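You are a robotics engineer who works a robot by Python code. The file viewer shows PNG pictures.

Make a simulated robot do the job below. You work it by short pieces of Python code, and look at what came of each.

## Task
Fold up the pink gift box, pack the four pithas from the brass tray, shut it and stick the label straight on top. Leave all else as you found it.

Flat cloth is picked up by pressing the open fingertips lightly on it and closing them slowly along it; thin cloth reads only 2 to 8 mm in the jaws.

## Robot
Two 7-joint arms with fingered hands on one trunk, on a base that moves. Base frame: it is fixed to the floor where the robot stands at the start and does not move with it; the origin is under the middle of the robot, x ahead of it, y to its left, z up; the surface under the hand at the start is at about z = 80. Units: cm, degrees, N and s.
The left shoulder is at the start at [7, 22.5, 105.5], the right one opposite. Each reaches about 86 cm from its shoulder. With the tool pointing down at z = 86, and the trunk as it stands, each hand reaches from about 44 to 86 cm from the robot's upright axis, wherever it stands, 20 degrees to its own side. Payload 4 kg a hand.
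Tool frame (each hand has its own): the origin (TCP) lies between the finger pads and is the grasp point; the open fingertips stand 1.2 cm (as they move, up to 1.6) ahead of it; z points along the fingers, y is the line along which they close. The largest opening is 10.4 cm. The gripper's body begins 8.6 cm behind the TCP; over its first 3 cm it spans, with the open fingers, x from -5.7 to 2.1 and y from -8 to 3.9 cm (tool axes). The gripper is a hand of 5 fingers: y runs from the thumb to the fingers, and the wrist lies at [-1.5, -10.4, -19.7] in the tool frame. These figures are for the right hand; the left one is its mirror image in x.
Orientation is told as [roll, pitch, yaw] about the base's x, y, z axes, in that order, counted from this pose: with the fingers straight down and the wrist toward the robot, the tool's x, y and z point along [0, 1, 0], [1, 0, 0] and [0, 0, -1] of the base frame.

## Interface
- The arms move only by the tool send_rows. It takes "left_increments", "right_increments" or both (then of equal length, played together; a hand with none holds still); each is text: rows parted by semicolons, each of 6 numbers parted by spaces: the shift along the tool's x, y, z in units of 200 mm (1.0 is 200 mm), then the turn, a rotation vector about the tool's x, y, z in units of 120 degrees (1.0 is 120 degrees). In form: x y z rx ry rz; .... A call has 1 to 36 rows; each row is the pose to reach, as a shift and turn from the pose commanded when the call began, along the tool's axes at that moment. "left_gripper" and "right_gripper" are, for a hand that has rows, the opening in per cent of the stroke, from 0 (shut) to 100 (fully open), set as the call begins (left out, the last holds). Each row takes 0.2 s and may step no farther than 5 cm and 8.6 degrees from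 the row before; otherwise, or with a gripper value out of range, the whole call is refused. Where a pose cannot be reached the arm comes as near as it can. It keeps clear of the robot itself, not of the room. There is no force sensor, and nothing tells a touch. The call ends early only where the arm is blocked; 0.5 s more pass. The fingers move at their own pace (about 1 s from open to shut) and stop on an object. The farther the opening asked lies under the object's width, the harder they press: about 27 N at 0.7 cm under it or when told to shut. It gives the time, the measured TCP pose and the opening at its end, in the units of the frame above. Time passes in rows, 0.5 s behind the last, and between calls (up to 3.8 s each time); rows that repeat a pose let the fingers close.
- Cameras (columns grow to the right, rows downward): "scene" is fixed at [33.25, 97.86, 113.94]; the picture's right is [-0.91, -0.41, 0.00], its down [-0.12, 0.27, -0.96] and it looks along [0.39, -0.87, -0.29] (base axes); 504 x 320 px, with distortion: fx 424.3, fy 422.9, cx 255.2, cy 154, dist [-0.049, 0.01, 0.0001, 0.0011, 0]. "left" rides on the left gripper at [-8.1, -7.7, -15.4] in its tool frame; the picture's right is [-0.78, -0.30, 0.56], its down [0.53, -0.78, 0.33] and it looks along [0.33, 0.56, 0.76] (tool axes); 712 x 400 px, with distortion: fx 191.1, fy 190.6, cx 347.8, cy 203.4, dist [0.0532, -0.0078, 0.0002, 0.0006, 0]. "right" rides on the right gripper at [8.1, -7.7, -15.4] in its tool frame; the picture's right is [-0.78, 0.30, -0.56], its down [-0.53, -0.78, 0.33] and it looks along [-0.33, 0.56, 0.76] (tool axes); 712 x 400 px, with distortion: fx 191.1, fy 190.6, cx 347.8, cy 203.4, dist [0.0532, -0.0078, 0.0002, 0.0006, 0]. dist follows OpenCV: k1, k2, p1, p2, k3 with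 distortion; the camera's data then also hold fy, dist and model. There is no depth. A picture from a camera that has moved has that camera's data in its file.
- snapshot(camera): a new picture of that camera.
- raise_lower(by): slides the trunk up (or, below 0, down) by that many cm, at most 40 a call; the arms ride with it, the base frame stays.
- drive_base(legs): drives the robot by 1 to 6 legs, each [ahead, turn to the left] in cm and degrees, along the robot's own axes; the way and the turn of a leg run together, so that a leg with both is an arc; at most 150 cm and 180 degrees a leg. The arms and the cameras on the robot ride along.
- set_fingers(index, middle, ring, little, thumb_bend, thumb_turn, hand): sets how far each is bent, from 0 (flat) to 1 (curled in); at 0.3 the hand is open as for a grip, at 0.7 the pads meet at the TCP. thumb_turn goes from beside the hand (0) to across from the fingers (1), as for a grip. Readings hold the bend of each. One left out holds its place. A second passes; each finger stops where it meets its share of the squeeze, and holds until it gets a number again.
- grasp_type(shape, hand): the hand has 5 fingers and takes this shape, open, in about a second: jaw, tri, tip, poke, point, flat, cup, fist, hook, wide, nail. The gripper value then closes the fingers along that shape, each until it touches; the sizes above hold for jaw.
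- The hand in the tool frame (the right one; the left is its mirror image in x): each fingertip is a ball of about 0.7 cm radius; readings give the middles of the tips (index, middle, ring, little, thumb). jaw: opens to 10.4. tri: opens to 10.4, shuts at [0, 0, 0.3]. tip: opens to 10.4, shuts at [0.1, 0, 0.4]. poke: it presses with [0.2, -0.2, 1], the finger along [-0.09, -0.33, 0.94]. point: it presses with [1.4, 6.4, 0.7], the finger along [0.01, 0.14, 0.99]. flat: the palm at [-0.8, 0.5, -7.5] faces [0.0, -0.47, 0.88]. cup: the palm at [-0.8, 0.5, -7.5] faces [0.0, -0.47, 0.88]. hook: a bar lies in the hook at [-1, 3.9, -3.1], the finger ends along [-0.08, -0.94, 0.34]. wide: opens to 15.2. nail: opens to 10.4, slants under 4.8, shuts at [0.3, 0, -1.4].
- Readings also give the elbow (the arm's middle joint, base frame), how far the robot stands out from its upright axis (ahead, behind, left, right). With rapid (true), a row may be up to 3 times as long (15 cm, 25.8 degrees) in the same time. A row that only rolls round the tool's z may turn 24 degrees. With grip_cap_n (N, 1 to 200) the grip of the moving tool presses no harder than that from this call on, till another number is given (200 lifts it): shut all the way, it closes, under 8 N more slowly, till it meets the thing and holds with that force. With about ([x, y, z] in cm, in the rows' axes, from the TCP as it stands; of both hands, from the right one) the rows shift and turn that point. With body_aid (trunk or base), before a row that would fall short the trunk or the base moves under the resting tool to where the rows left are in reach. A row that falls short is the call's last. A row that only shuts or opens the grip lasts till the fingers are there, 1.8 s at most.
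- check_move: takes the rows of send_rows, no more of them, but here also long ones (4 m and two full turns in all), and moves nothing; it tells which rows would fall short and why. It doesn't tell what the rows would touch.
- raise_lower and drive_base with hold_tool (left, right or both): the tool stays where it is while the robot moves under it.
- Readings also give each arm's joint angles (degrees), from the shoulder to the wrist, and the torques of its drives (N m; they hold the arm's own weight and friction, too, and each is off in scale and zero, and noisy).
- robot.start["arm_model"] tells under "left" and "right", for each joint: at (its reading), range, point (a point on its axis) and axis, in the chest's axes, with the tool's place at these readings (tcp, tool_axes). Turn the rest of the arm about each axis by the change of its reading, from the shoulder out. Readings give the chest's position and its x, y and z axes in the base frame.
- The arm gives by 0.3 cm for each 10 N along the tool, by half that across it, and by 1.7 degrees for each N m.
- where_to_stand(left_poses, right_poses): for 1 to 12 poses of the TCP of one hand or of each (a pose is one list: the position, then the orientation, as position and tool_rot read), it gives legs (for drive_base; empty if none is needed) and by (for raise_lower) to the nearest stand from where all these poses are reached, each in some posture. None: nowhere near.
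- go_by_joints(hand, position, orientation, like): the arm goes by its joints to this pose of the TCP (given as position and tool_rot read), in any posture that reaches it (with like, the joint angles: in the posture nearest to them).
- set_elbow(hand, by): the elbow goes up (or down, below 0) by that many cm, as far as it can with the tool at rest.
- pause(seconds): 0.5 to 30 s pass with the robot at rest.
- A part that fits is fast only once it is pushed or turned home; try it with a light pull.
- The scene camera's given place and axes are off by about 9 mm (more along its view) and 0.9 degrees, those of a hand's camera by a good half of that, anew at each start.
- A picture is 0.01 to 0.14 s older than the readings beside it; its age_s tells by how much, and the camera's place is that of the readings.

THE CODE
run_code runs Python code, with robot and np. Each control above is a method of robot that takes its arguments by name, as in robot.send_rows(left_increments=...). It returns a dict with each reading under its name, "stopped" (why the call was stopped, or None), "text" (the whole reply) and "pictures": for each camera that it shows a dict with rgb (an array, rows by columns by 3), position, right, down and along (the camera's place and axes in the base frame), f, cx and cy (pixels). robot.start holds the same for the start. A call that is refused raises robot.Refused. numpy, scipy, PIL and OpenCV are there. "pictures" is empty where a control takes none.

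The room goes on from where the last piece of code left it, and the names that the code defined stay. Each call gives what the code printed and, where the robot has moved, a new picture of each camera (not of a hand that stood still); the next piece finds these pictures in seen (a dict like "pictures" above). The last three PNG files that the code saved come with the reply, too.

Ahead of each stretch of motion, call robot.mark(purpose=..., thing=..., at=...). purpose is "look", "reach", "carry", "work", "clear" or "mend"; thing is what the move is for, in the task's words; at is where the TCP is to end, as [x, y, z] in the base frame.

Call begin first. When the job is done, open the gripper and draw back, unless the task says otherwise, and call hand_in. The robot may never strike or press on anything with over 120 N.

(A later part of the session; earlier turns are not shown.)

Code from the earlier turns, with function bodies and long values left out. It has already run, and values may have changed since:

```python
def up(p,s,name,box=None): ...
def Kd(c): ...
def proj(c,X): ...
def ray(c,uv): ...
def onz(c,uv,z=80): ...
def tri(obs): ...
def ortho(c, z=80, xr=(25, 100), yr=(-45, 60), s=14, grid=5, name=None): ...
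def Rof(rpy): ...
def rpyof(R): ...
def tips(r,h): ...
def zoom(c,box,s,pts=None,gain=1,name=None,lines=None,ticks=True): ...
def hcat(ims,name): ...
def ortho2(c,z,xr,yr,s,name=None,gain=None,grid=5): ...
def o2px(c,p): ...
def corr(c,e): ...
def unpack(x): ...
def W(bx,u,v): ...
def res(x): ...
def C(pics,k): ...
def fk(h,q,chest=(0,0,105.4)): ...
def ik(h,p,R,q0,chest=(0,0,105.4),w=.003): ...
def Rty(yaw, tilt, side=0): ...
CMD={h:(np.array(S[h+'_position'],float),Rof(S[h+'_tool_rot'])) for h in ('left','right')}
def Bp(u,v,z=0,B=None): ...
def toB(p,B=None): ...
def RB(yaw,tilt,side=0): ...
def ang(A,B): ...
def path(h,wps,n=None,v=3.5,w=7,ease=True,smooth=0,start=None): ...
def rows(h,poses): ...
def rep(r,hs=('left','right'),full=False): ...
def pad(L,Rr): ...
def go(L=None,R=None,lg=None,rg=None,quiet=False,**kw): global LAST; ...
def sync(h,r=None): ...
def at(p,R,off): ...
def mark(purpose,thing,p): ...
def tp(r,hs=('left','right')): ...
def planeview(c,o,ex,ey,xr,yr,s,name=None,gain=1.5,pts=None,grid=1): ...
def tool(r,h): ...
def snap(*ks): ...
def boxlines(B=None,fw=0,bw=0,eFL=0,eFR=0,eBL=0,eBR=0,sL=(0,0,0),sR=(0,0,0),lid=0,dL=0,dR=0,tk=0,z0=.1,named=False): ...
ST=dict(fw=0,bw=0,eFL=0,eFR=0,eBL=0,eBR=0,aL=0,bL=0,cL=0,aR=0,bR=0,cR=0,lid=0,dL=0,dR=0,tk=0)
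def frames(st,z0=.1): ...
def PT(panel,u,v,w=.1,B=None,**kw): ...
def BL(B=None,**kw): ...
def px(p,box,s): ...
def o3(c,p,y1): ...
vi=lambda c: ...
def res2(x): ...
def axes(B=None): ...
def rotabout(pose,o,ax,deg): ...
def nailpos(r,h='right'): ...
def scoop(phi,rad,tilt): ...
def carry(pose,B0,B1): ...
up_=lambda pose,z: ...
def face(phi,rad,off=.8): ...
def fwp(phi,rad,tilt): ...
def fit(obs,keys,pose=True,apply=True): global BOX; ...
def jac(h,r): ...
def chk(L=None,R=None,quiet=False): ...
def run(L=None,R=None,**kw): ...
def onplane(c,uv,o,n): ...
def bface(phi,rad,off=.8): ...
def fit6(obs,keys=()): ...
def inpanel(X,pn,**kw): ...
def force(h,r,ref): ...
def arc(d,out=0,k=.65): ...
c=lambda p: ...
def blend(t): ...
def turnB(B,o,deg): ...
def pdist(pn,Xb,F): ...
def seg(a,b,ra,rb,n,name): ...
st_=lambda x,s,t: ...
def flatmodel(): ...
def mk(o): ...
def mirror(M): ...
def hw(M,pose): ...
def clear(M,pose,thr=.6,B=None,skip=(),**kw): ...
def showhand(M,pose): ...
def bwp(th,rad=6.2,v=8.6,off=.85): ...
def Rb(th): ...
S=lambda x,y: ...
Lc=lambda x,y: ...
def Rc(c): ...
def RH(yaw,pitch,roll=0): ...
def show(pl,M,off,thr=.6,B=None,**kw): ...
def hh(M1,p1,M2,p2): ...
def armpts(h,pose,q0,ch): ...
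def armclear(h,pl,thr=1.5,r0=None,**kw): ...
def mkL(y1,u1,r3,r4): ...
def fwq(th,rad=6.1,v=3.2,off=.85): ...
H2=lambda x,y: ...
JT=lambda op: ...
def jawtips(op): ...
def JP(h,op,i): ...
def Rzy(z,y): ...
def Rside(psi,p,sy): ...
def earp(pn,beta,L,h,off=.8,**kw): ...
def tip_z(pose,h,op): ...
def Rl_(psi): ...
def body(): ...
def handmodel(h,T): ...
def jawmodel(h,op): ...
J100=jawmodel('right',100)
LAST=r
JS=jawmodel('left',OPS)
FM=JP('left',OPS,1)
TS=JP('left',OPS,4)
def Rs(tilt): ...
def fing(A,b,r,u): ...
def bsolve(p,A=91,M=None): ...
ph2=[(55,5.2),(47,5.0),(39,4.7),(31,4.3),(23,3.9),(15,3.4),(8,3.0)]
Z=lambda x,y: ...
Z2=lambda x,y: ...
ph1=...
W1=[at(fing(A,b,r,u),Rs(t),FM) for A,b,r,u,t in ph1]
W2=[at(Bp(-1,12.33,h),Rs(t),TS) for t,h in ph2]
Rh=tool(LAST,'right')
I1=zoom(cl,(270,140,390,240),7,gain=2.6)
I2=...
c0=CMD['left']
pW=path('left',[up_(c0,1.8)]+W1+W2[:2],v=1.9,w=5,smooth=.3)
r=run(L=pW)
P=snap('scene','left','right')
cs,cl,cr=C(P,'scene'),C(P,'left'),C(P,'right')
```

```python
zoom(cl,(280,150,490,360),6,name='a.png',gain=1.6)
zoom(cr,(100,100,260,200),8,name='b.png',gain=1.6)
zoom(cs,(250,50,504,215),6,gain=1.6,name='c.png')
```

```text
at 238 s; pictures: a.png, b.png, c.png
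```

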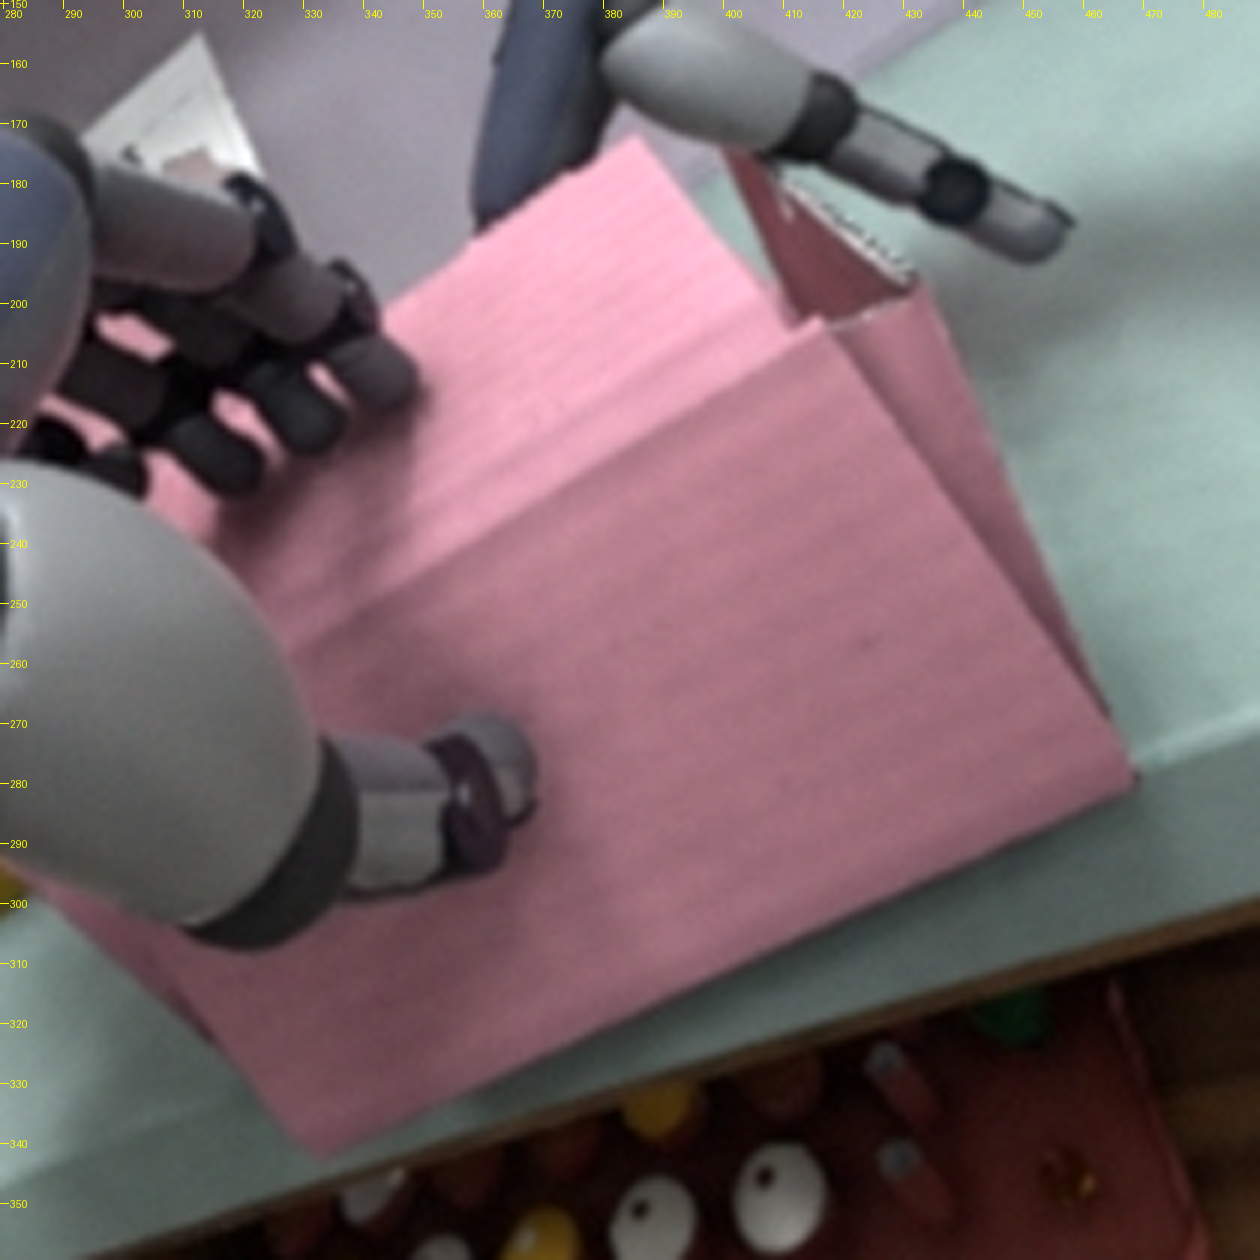

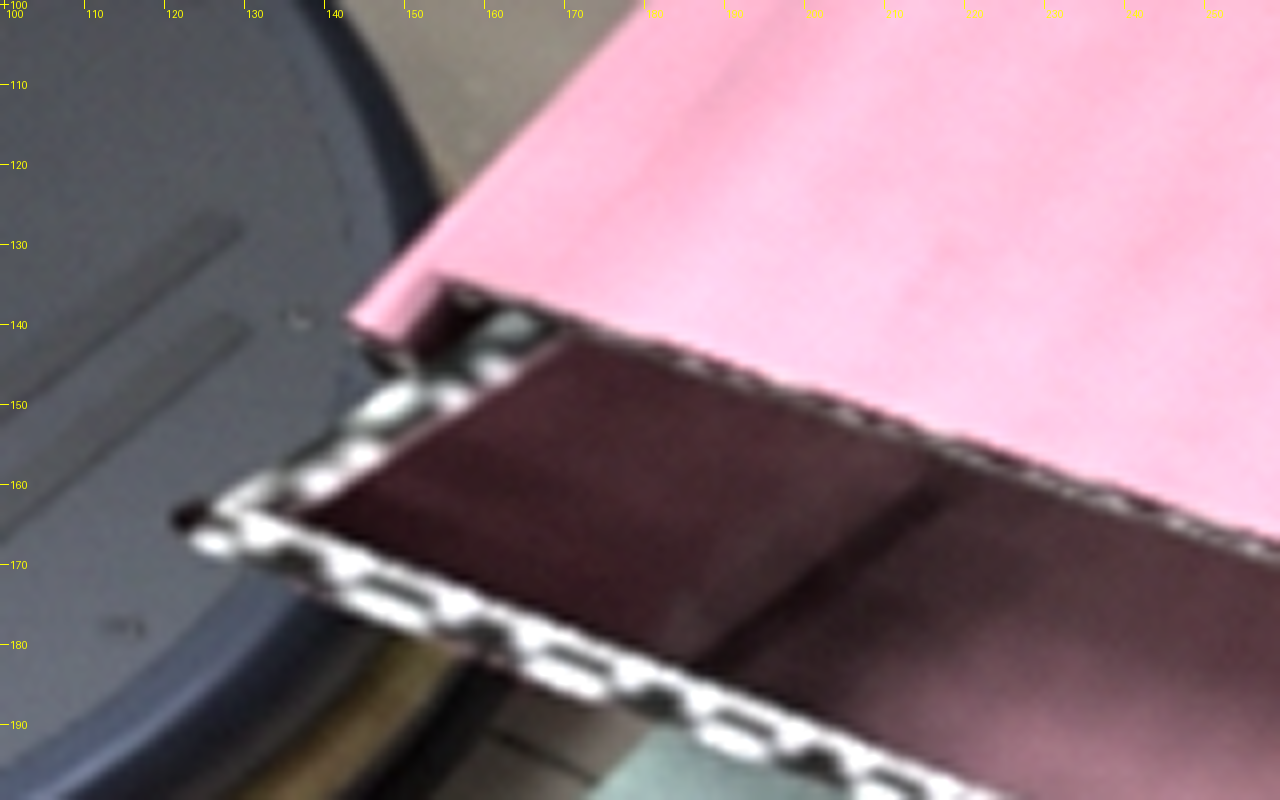

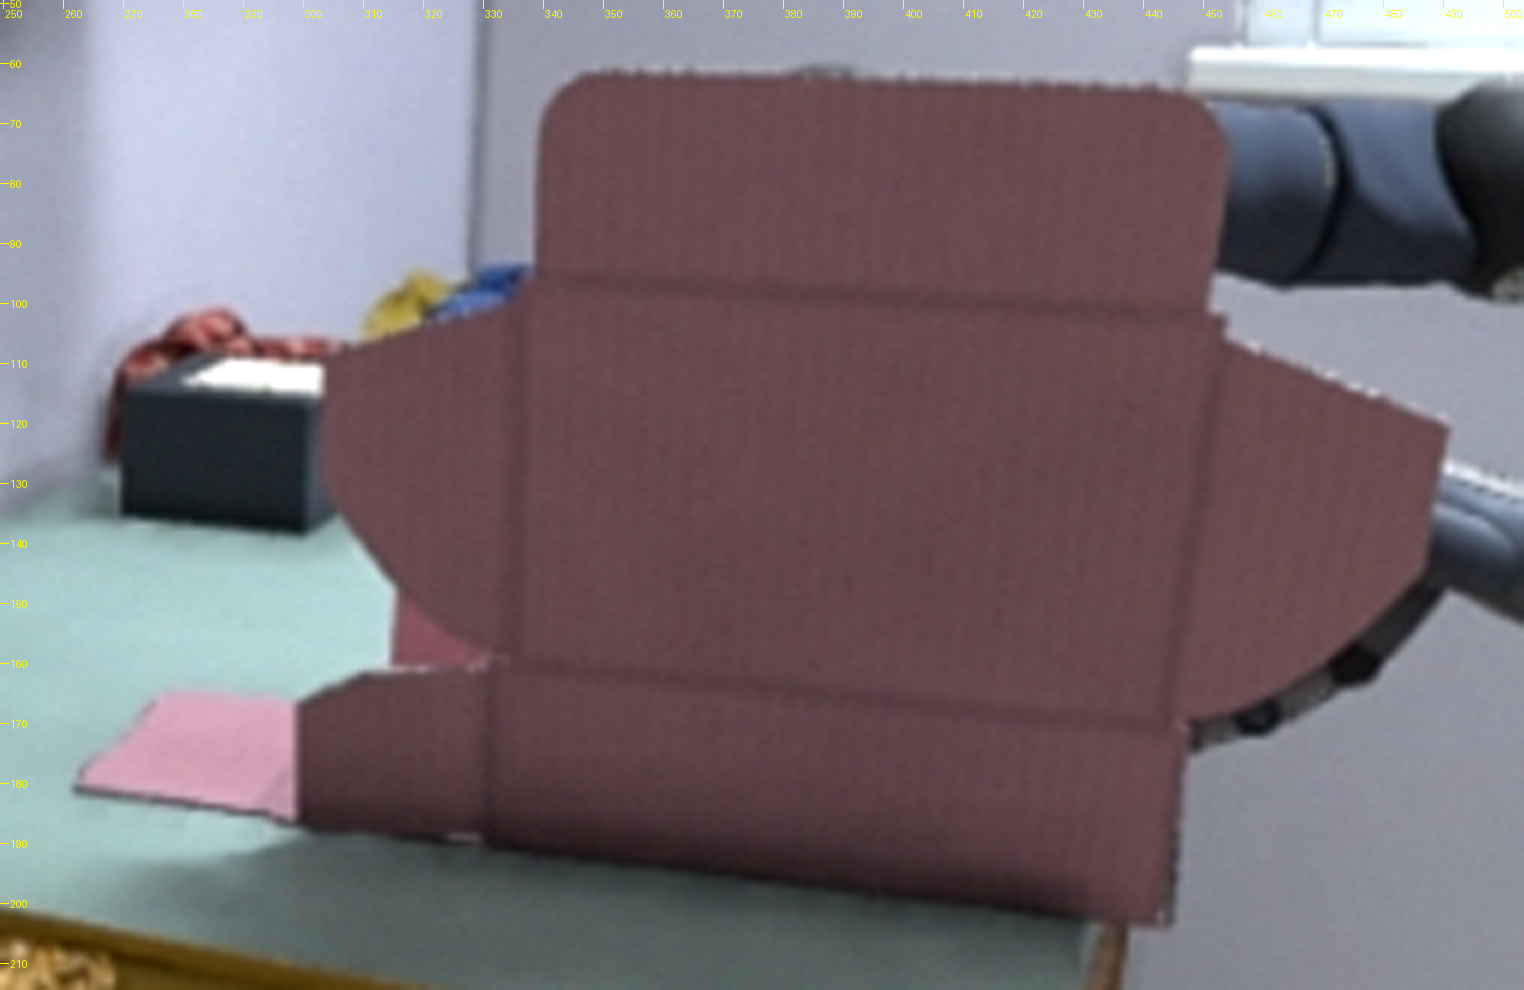

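```python
A_=lambda x,y:px((x,y),(280,150),6);B_=lambda x,y:px((x,y),(100,100),8);S=lambda x,y:px((x,y),(250,50),6)
obs=[(cl,'owL',(-7.25,11.6,-.05),A_(1138,783)),(cl,'owL',(7.25,11.6,-.05),A_(323,1160)),(cl,'owL',(-7.25,19.17,0),A_(828,330)),(cl,'iwL',(-6.6,27.15,0),A_(637,134)),(cl,'fw',(-14.72,11.28),A_(922,278)),(cl,'topL',(-7.25,19.85,0),A_(815,317)),
(cr,'iwL',(-6.6,27.15,0),Z(988,570)),(cr,'iwL',(6.6,27.15,0),Z(1143,120)),(cr,'fw',(-14.72,11.28),B_(200,520)),(cr,'owL',(-7.25,19.17,0),B_(348,320)),
(cs,'iwR',(6.6,-27.15),S(75,789)),(cs,'base',(7.25,11.6),S(1172,925)),(cs,'base',(7.25,-11.4),S(485,845)),(cs,'lid',(14.74,-10.8),S(512,658)),(cs,'lid',(14.74,10.8),S(1172,720)),(cs,'lid',(28.8,10.55),S(1226,318)),(cs,'lid',(28.8,-10.55),S(520,280))]
fit(obs,['fw','bw','lid','aL','bL','cL']);fit6(obs,['fw','bw','lid','aL','bL','cL'])
zoom(cl,(280,150,490,360),6,name='a.png',gain=1.6,lines=BL())
zoom(cr,(100,0,400,250),4,name='c.png',gain=1.3,lines=BL());print(np.round(toB(tips(LAST,'left')),2))
```

```text
box [43.23  3.59 79.92 95.36] {'fw': 79.5, 'bw': 83.3, 'lid': -6.8, 'aL': 93.5, 'bL': 87.9, 'cL': -22.7} res [3.3, 0.5, 2.5, 1.7, 2.6, 3.3, 2.6, 0.6, 0.8, 5.0, 0.5, 0.7, 0.1, 0.6, 0.2, 0.5, 0.4]
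[ 43.2    3.65  79.88   0.12  -0.51  95.29  79.53  82.69  -6.75  93.51  84.02 -18.63] [2.9 1.3 1.7 2.  3.  2.9 2.5 0.3 0.6 4.7 0.5 0.5 0.1 0.6 0.3 0.4 0.2]
[[-0.55  7.59  9.91]
 [ 1.28  7.39  9.97]
 [ 2.84  7.67 10.12]
 [ 4.44  8.31 11.16]
 [ 0.42 12.24  4.92]]
at 238 s; pictures: a.png, c.png
```

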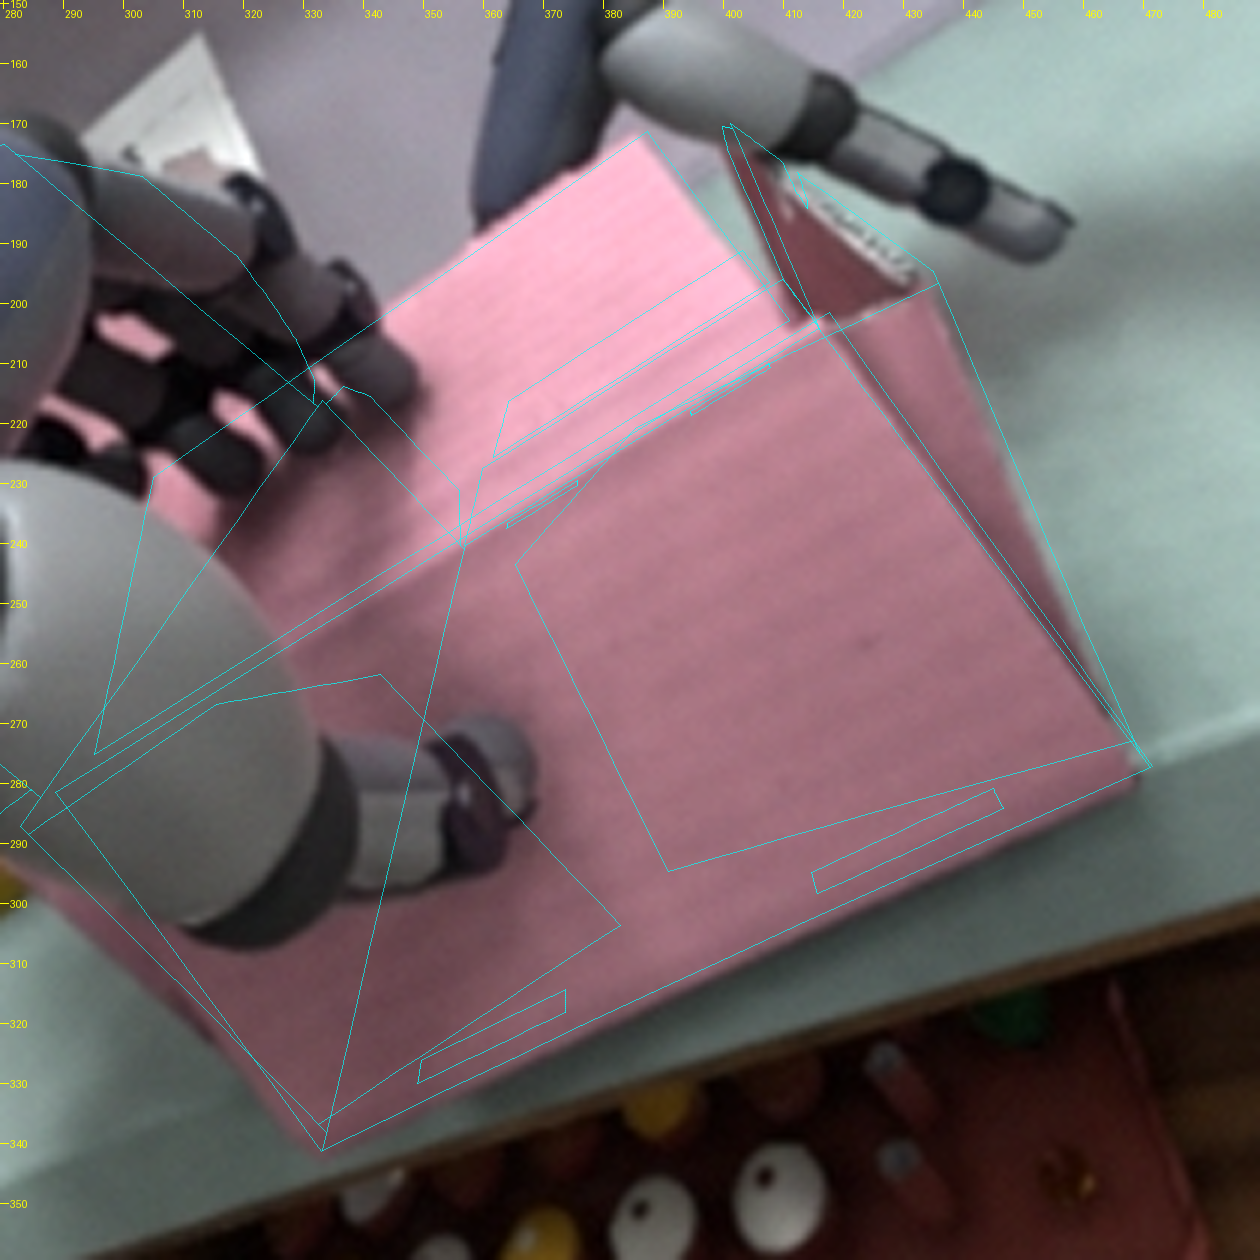

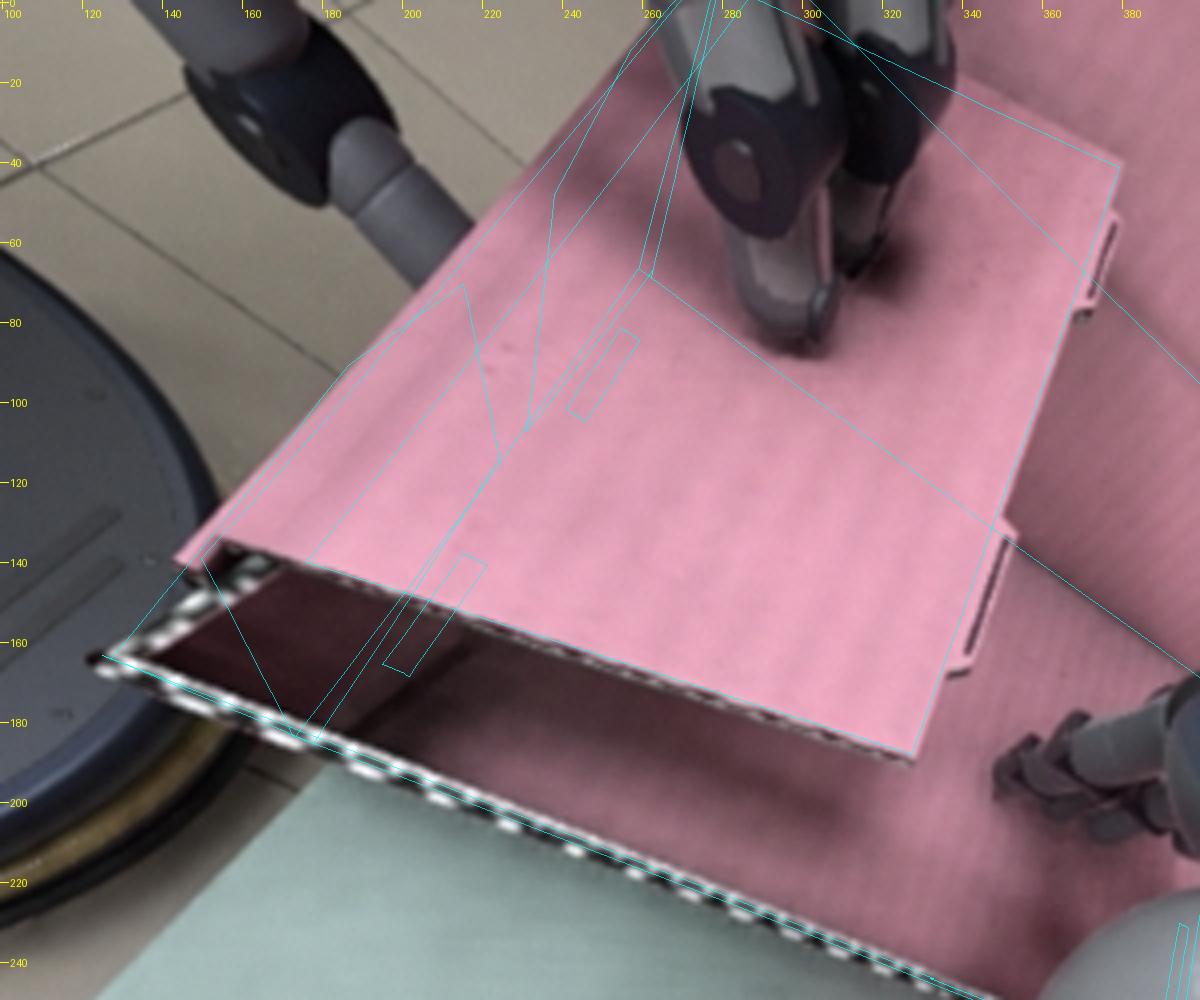

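```python
def enh(c,box,s,lo=None,hi=None,lines=None,pts=None,name=None):
    d=dict(c);im=c['rgb'].astype(float);g=im[box[1]:box[3],box[0]:box[2]]
    lo=np.percentile(g,1) if lo is None else lo;hi=np.percentile(g,99.5) if hi is None else hi
    d['rgb']=(255*np.clip((im-lo)/(hi-lo),0,1)**.75).astype(np.uint8);return zoom(d,box,s,lines=lines,pts=pts,name=name)
I1=enh(cl,(385,180,440,225),14);I2=enh(cr,(115,115,190,175),10);hcat([I1,I2],'a.png')
enh(cr,(110,120,260,200),9,0,110,name='b.png')
for nm,a,b in (('B',A_(828,330),B_(348,320)),('C end',A_(815,317),B_(400,345)),('iw C corner',A_(785,330),B_(440,275)),('iw corner',A_(637,134),Z(988,570)),('fw top',A_(922,278),B_(215,520))):
    X=tri([(cl,a),(cr,b)]);print(nm,X if not isinstance(X,tuple) else (np.round(toB(X[0]),2),X[1]))
    if not isinstance(X,tuple):print(np.round(toB(X),2))
```

```text
B (array([-7.25, 11.36,  7.5 ]), [array([ 1.6, -0.5]), array([ 2. , -2.2])])
C end (array([-7.26, 11.08,  7.64]), [array([ 2.1, -0.6]), array([ 2.6, -3. ])])
iw C corner (array([-6.83, 11.12,  7.71]), [array([ 2. , -0.5]), array([ 2.3, -2.8])])
iw corner (array([-6.51,  3.54, 10.31]), [array([ 1. , -0.2]), array([ 1.1, -1.9])])
fw top (array([-8.54, 11.23,  7.42]), [array([ 1.2, -0.5]), array([ 1.8, -1.6])])
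at 238 s; pictures: a.png, b.png
```

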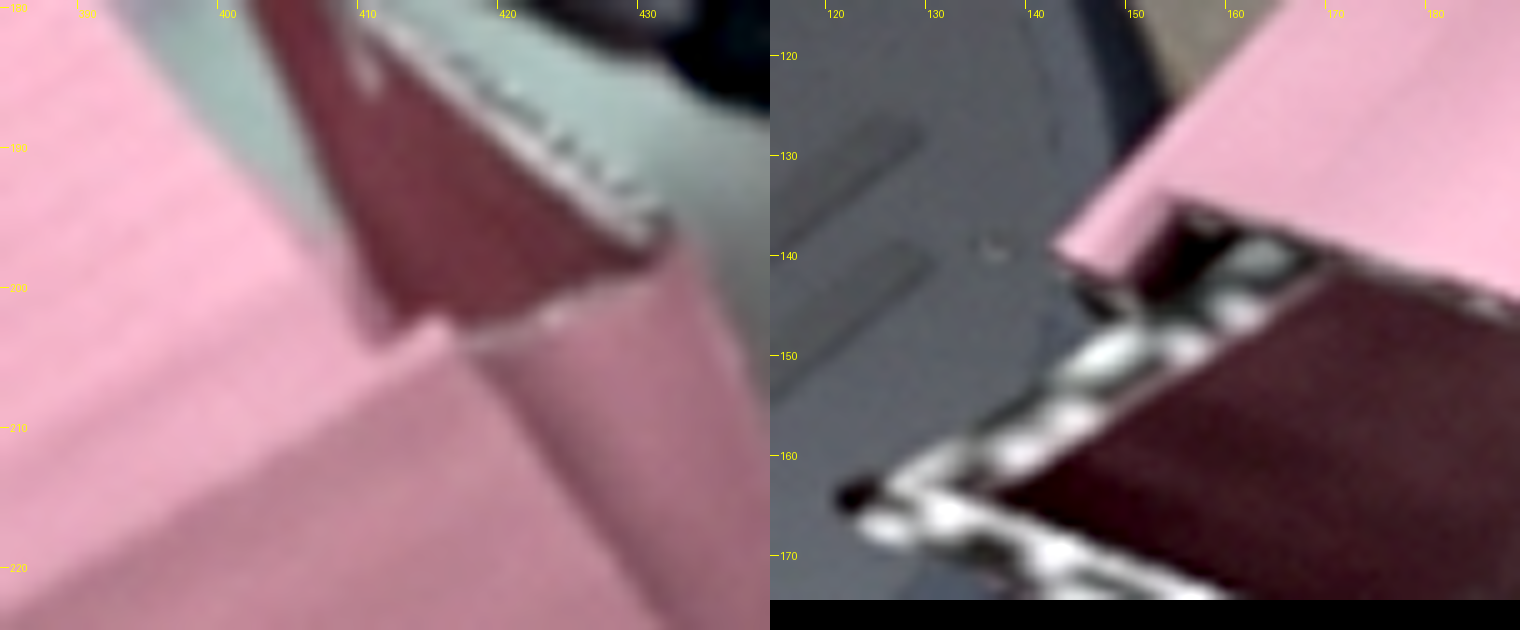

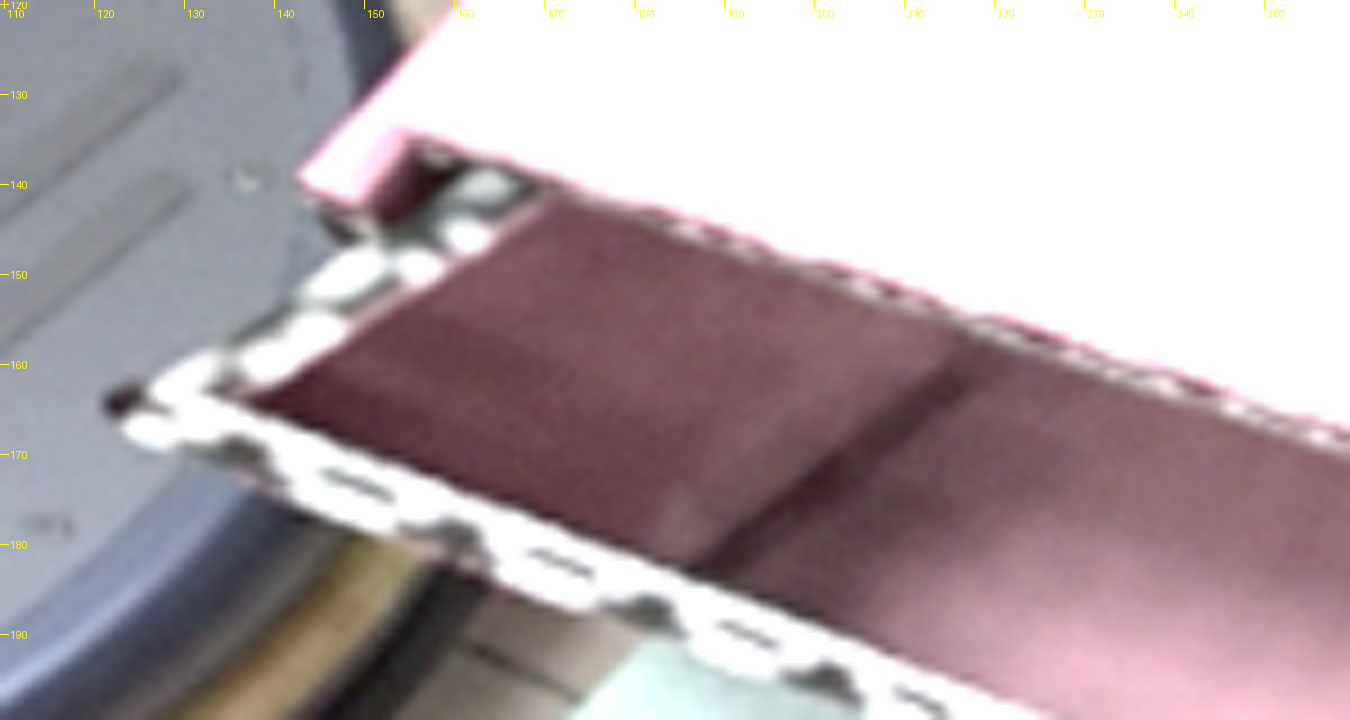

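```python
E_=lambda x,y:px((x,y),(110,120),9)
ST.update(aL=92,bL=66,cL=3)
for nm,o in (('top',[(cr,'eFL',((-14.7,11.28),(-14.7,15.8)),E_(490,190))]),('top2',[(cr,'eFL',((-14.7,11.28),(-14.7,15.8)),E_(330,300))]),('bot',[(cr,'eFL',((-7.45,11.28),(-7.45,18)),E_(940,378))]),('bot2',[(cr,'eFL',((-7.45,11.28),(-7.45,18)),E_(720,540))])):
    print(nm);fit(o,['eFL'],pose=False,apply=False)
hcat([enh(cr,(110,100,260,200),5,0,200,lines=BL(eFL=b_)) for b_ in (95,108)],'a.png')
zoom(cr,(110,0,400,200),5,name='b.png',gain=1.0,lines=BL(eFL=105))
I=enh(cr,(140,0,330,150),7,120,215,name='c.png')
```

```text
top
box [43.23  3.59 79.92 95.36] {'eFL': 110.2} res [0.0]
top2
box [43.23  3.59 79.92 95.36] {'eFL': 114.9} res [0.0]
bot
box [43.23  3.59 79.92 95.36] {'eFL': 111.6} res [0.0]
bot2
box [43.23  3.59 79.92 95.36] {'eFL': 119.8} res [0.0]
at 238 s; pictures: a.png, b.png, c.png
```

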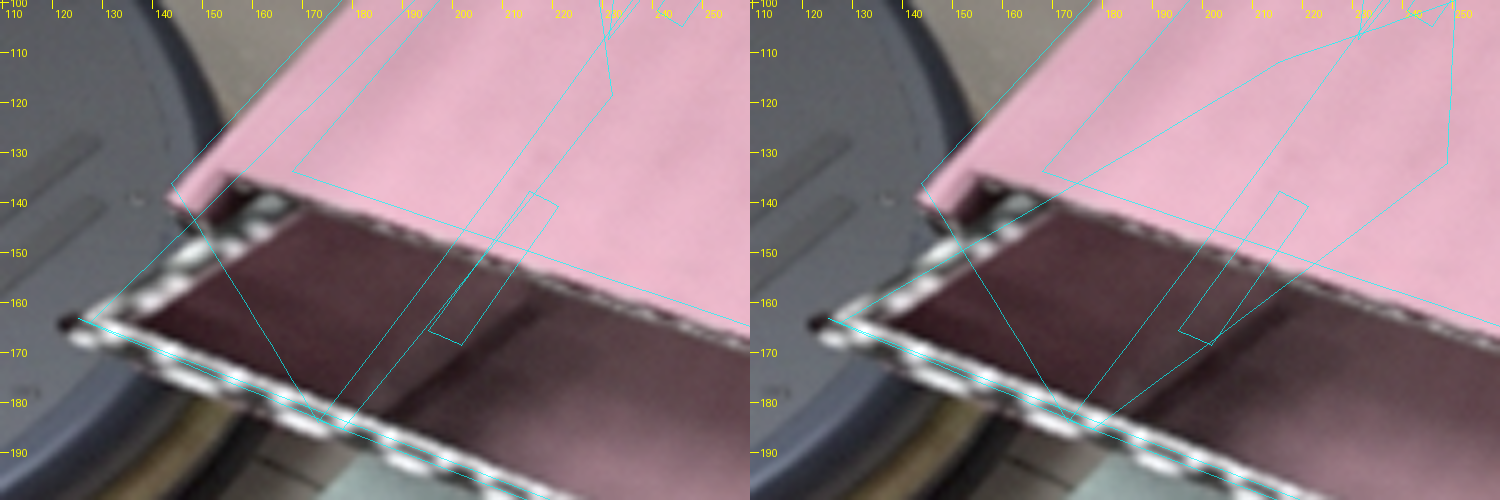

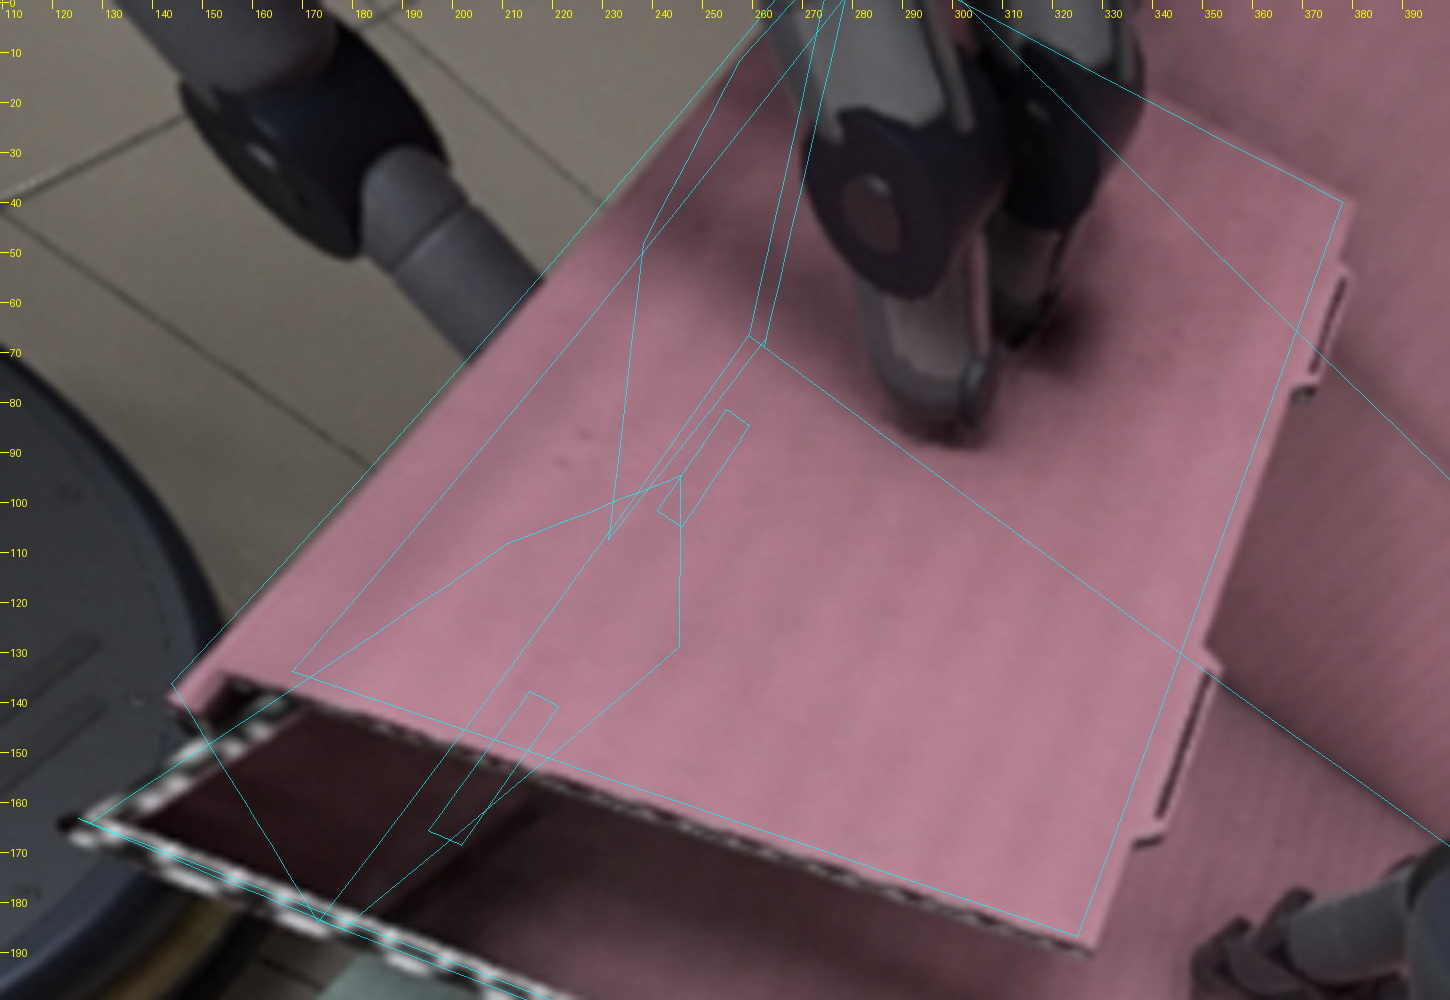

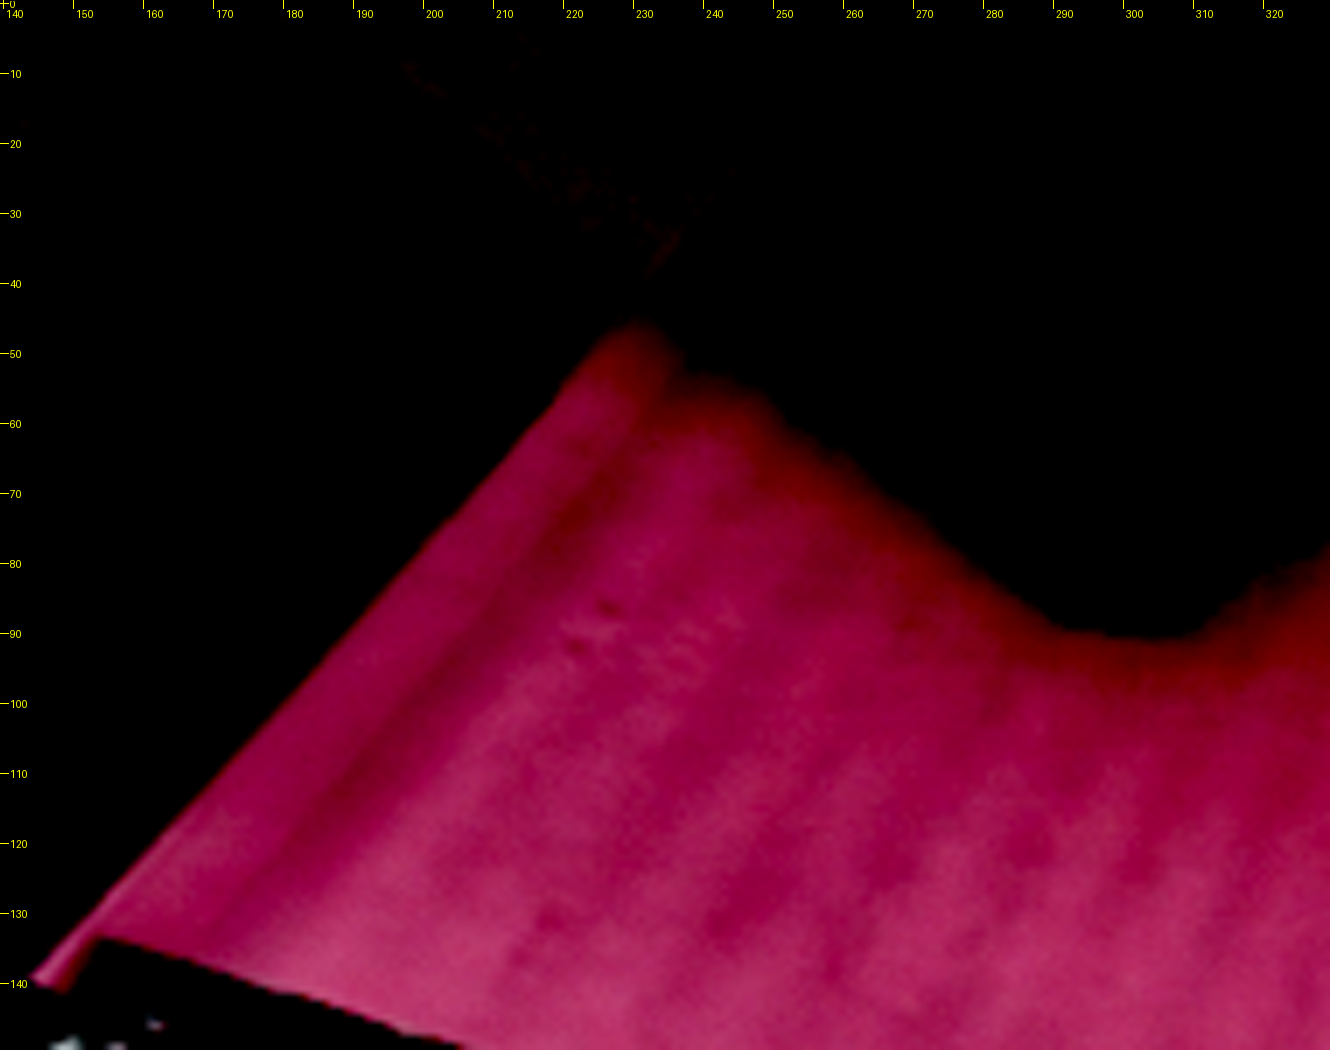

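```python
import inspect
P=snap()
cl,cr,cs=[C(P,k) for k in ('left','right','scene')]
zoom(cl,(0,0,712,400),2,name='a.png')
zoom(cr,(0,0,712,400),2,name='b.png')
zoom(cs,(0,0,504,320),3,name='c.png')
rep(LAST)
```

```text
t 238.5 chest [-16.11, 0.08, 115.53]
left pos [33.16  2.92 87.64] err [-0.02  0.3   0.06] rot err [-0.13 -0.4   0.3 ] open 5.28 jaw elbow [-5.37, 27.77, 83.3]
   q [4.1, 11.8, -50.9, 119.9, -58.5, -62.6, 60.7] tq [4.88, -2.41, 1.37, 5.78, -0.63, 0.41, 0.26]
   bend [0.5, 0.49, 0.5, 0.5, 0.5, 1.0] tips [[-0.65, 3.34, 0.4], [1.19, 3.44, 0.41], [2.72, 3.29, 0.02], [4.28, 3.55, -1.23], [0.01, -3.52, 0.31]]
   tips in box [[-0.55, 7.59, 9.91], [1.28, 7.39, 9.97], [2.84, 7.67, 10.12], [4.44, 8.31, 11.16], [0.42, 12.24, 4.92]]
right pos [46.32 -2.49 82.09] err [0.08 0.5  1.2 ] rot err [ 2.46 -1.09 -0.49] open 10.3 jaw elbow [20.9, -26.57, 101.64]
   q [62.8, 10.1, -56.3, 54.6, -104.7, 76.6, 125.1] tq [7.96, 2.32, -2.71, -0.49, -1.18, 2.72, -0.25]
   bend [0.31, 0.3, 0.3, 0.3, 0.3, 0.97] tips [[0.59, 5.73, 0.29], [-1.16, 5.86, 0.39], [-2.84, 5.98, -0.02], [-4.27, 5.62, -1.89], [0.0, -5.87, 0.21]]
   tips in box [[-0.68, -2.72, 1.12], [-0.8, -4.47, 1.04], [-0.86, -6.15, 1.46], [-1.17, -7.52, 3.38], [-12.14, -1.69, 2.73]]
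at 238 s; pictures: a.png, b.png, c.png
```

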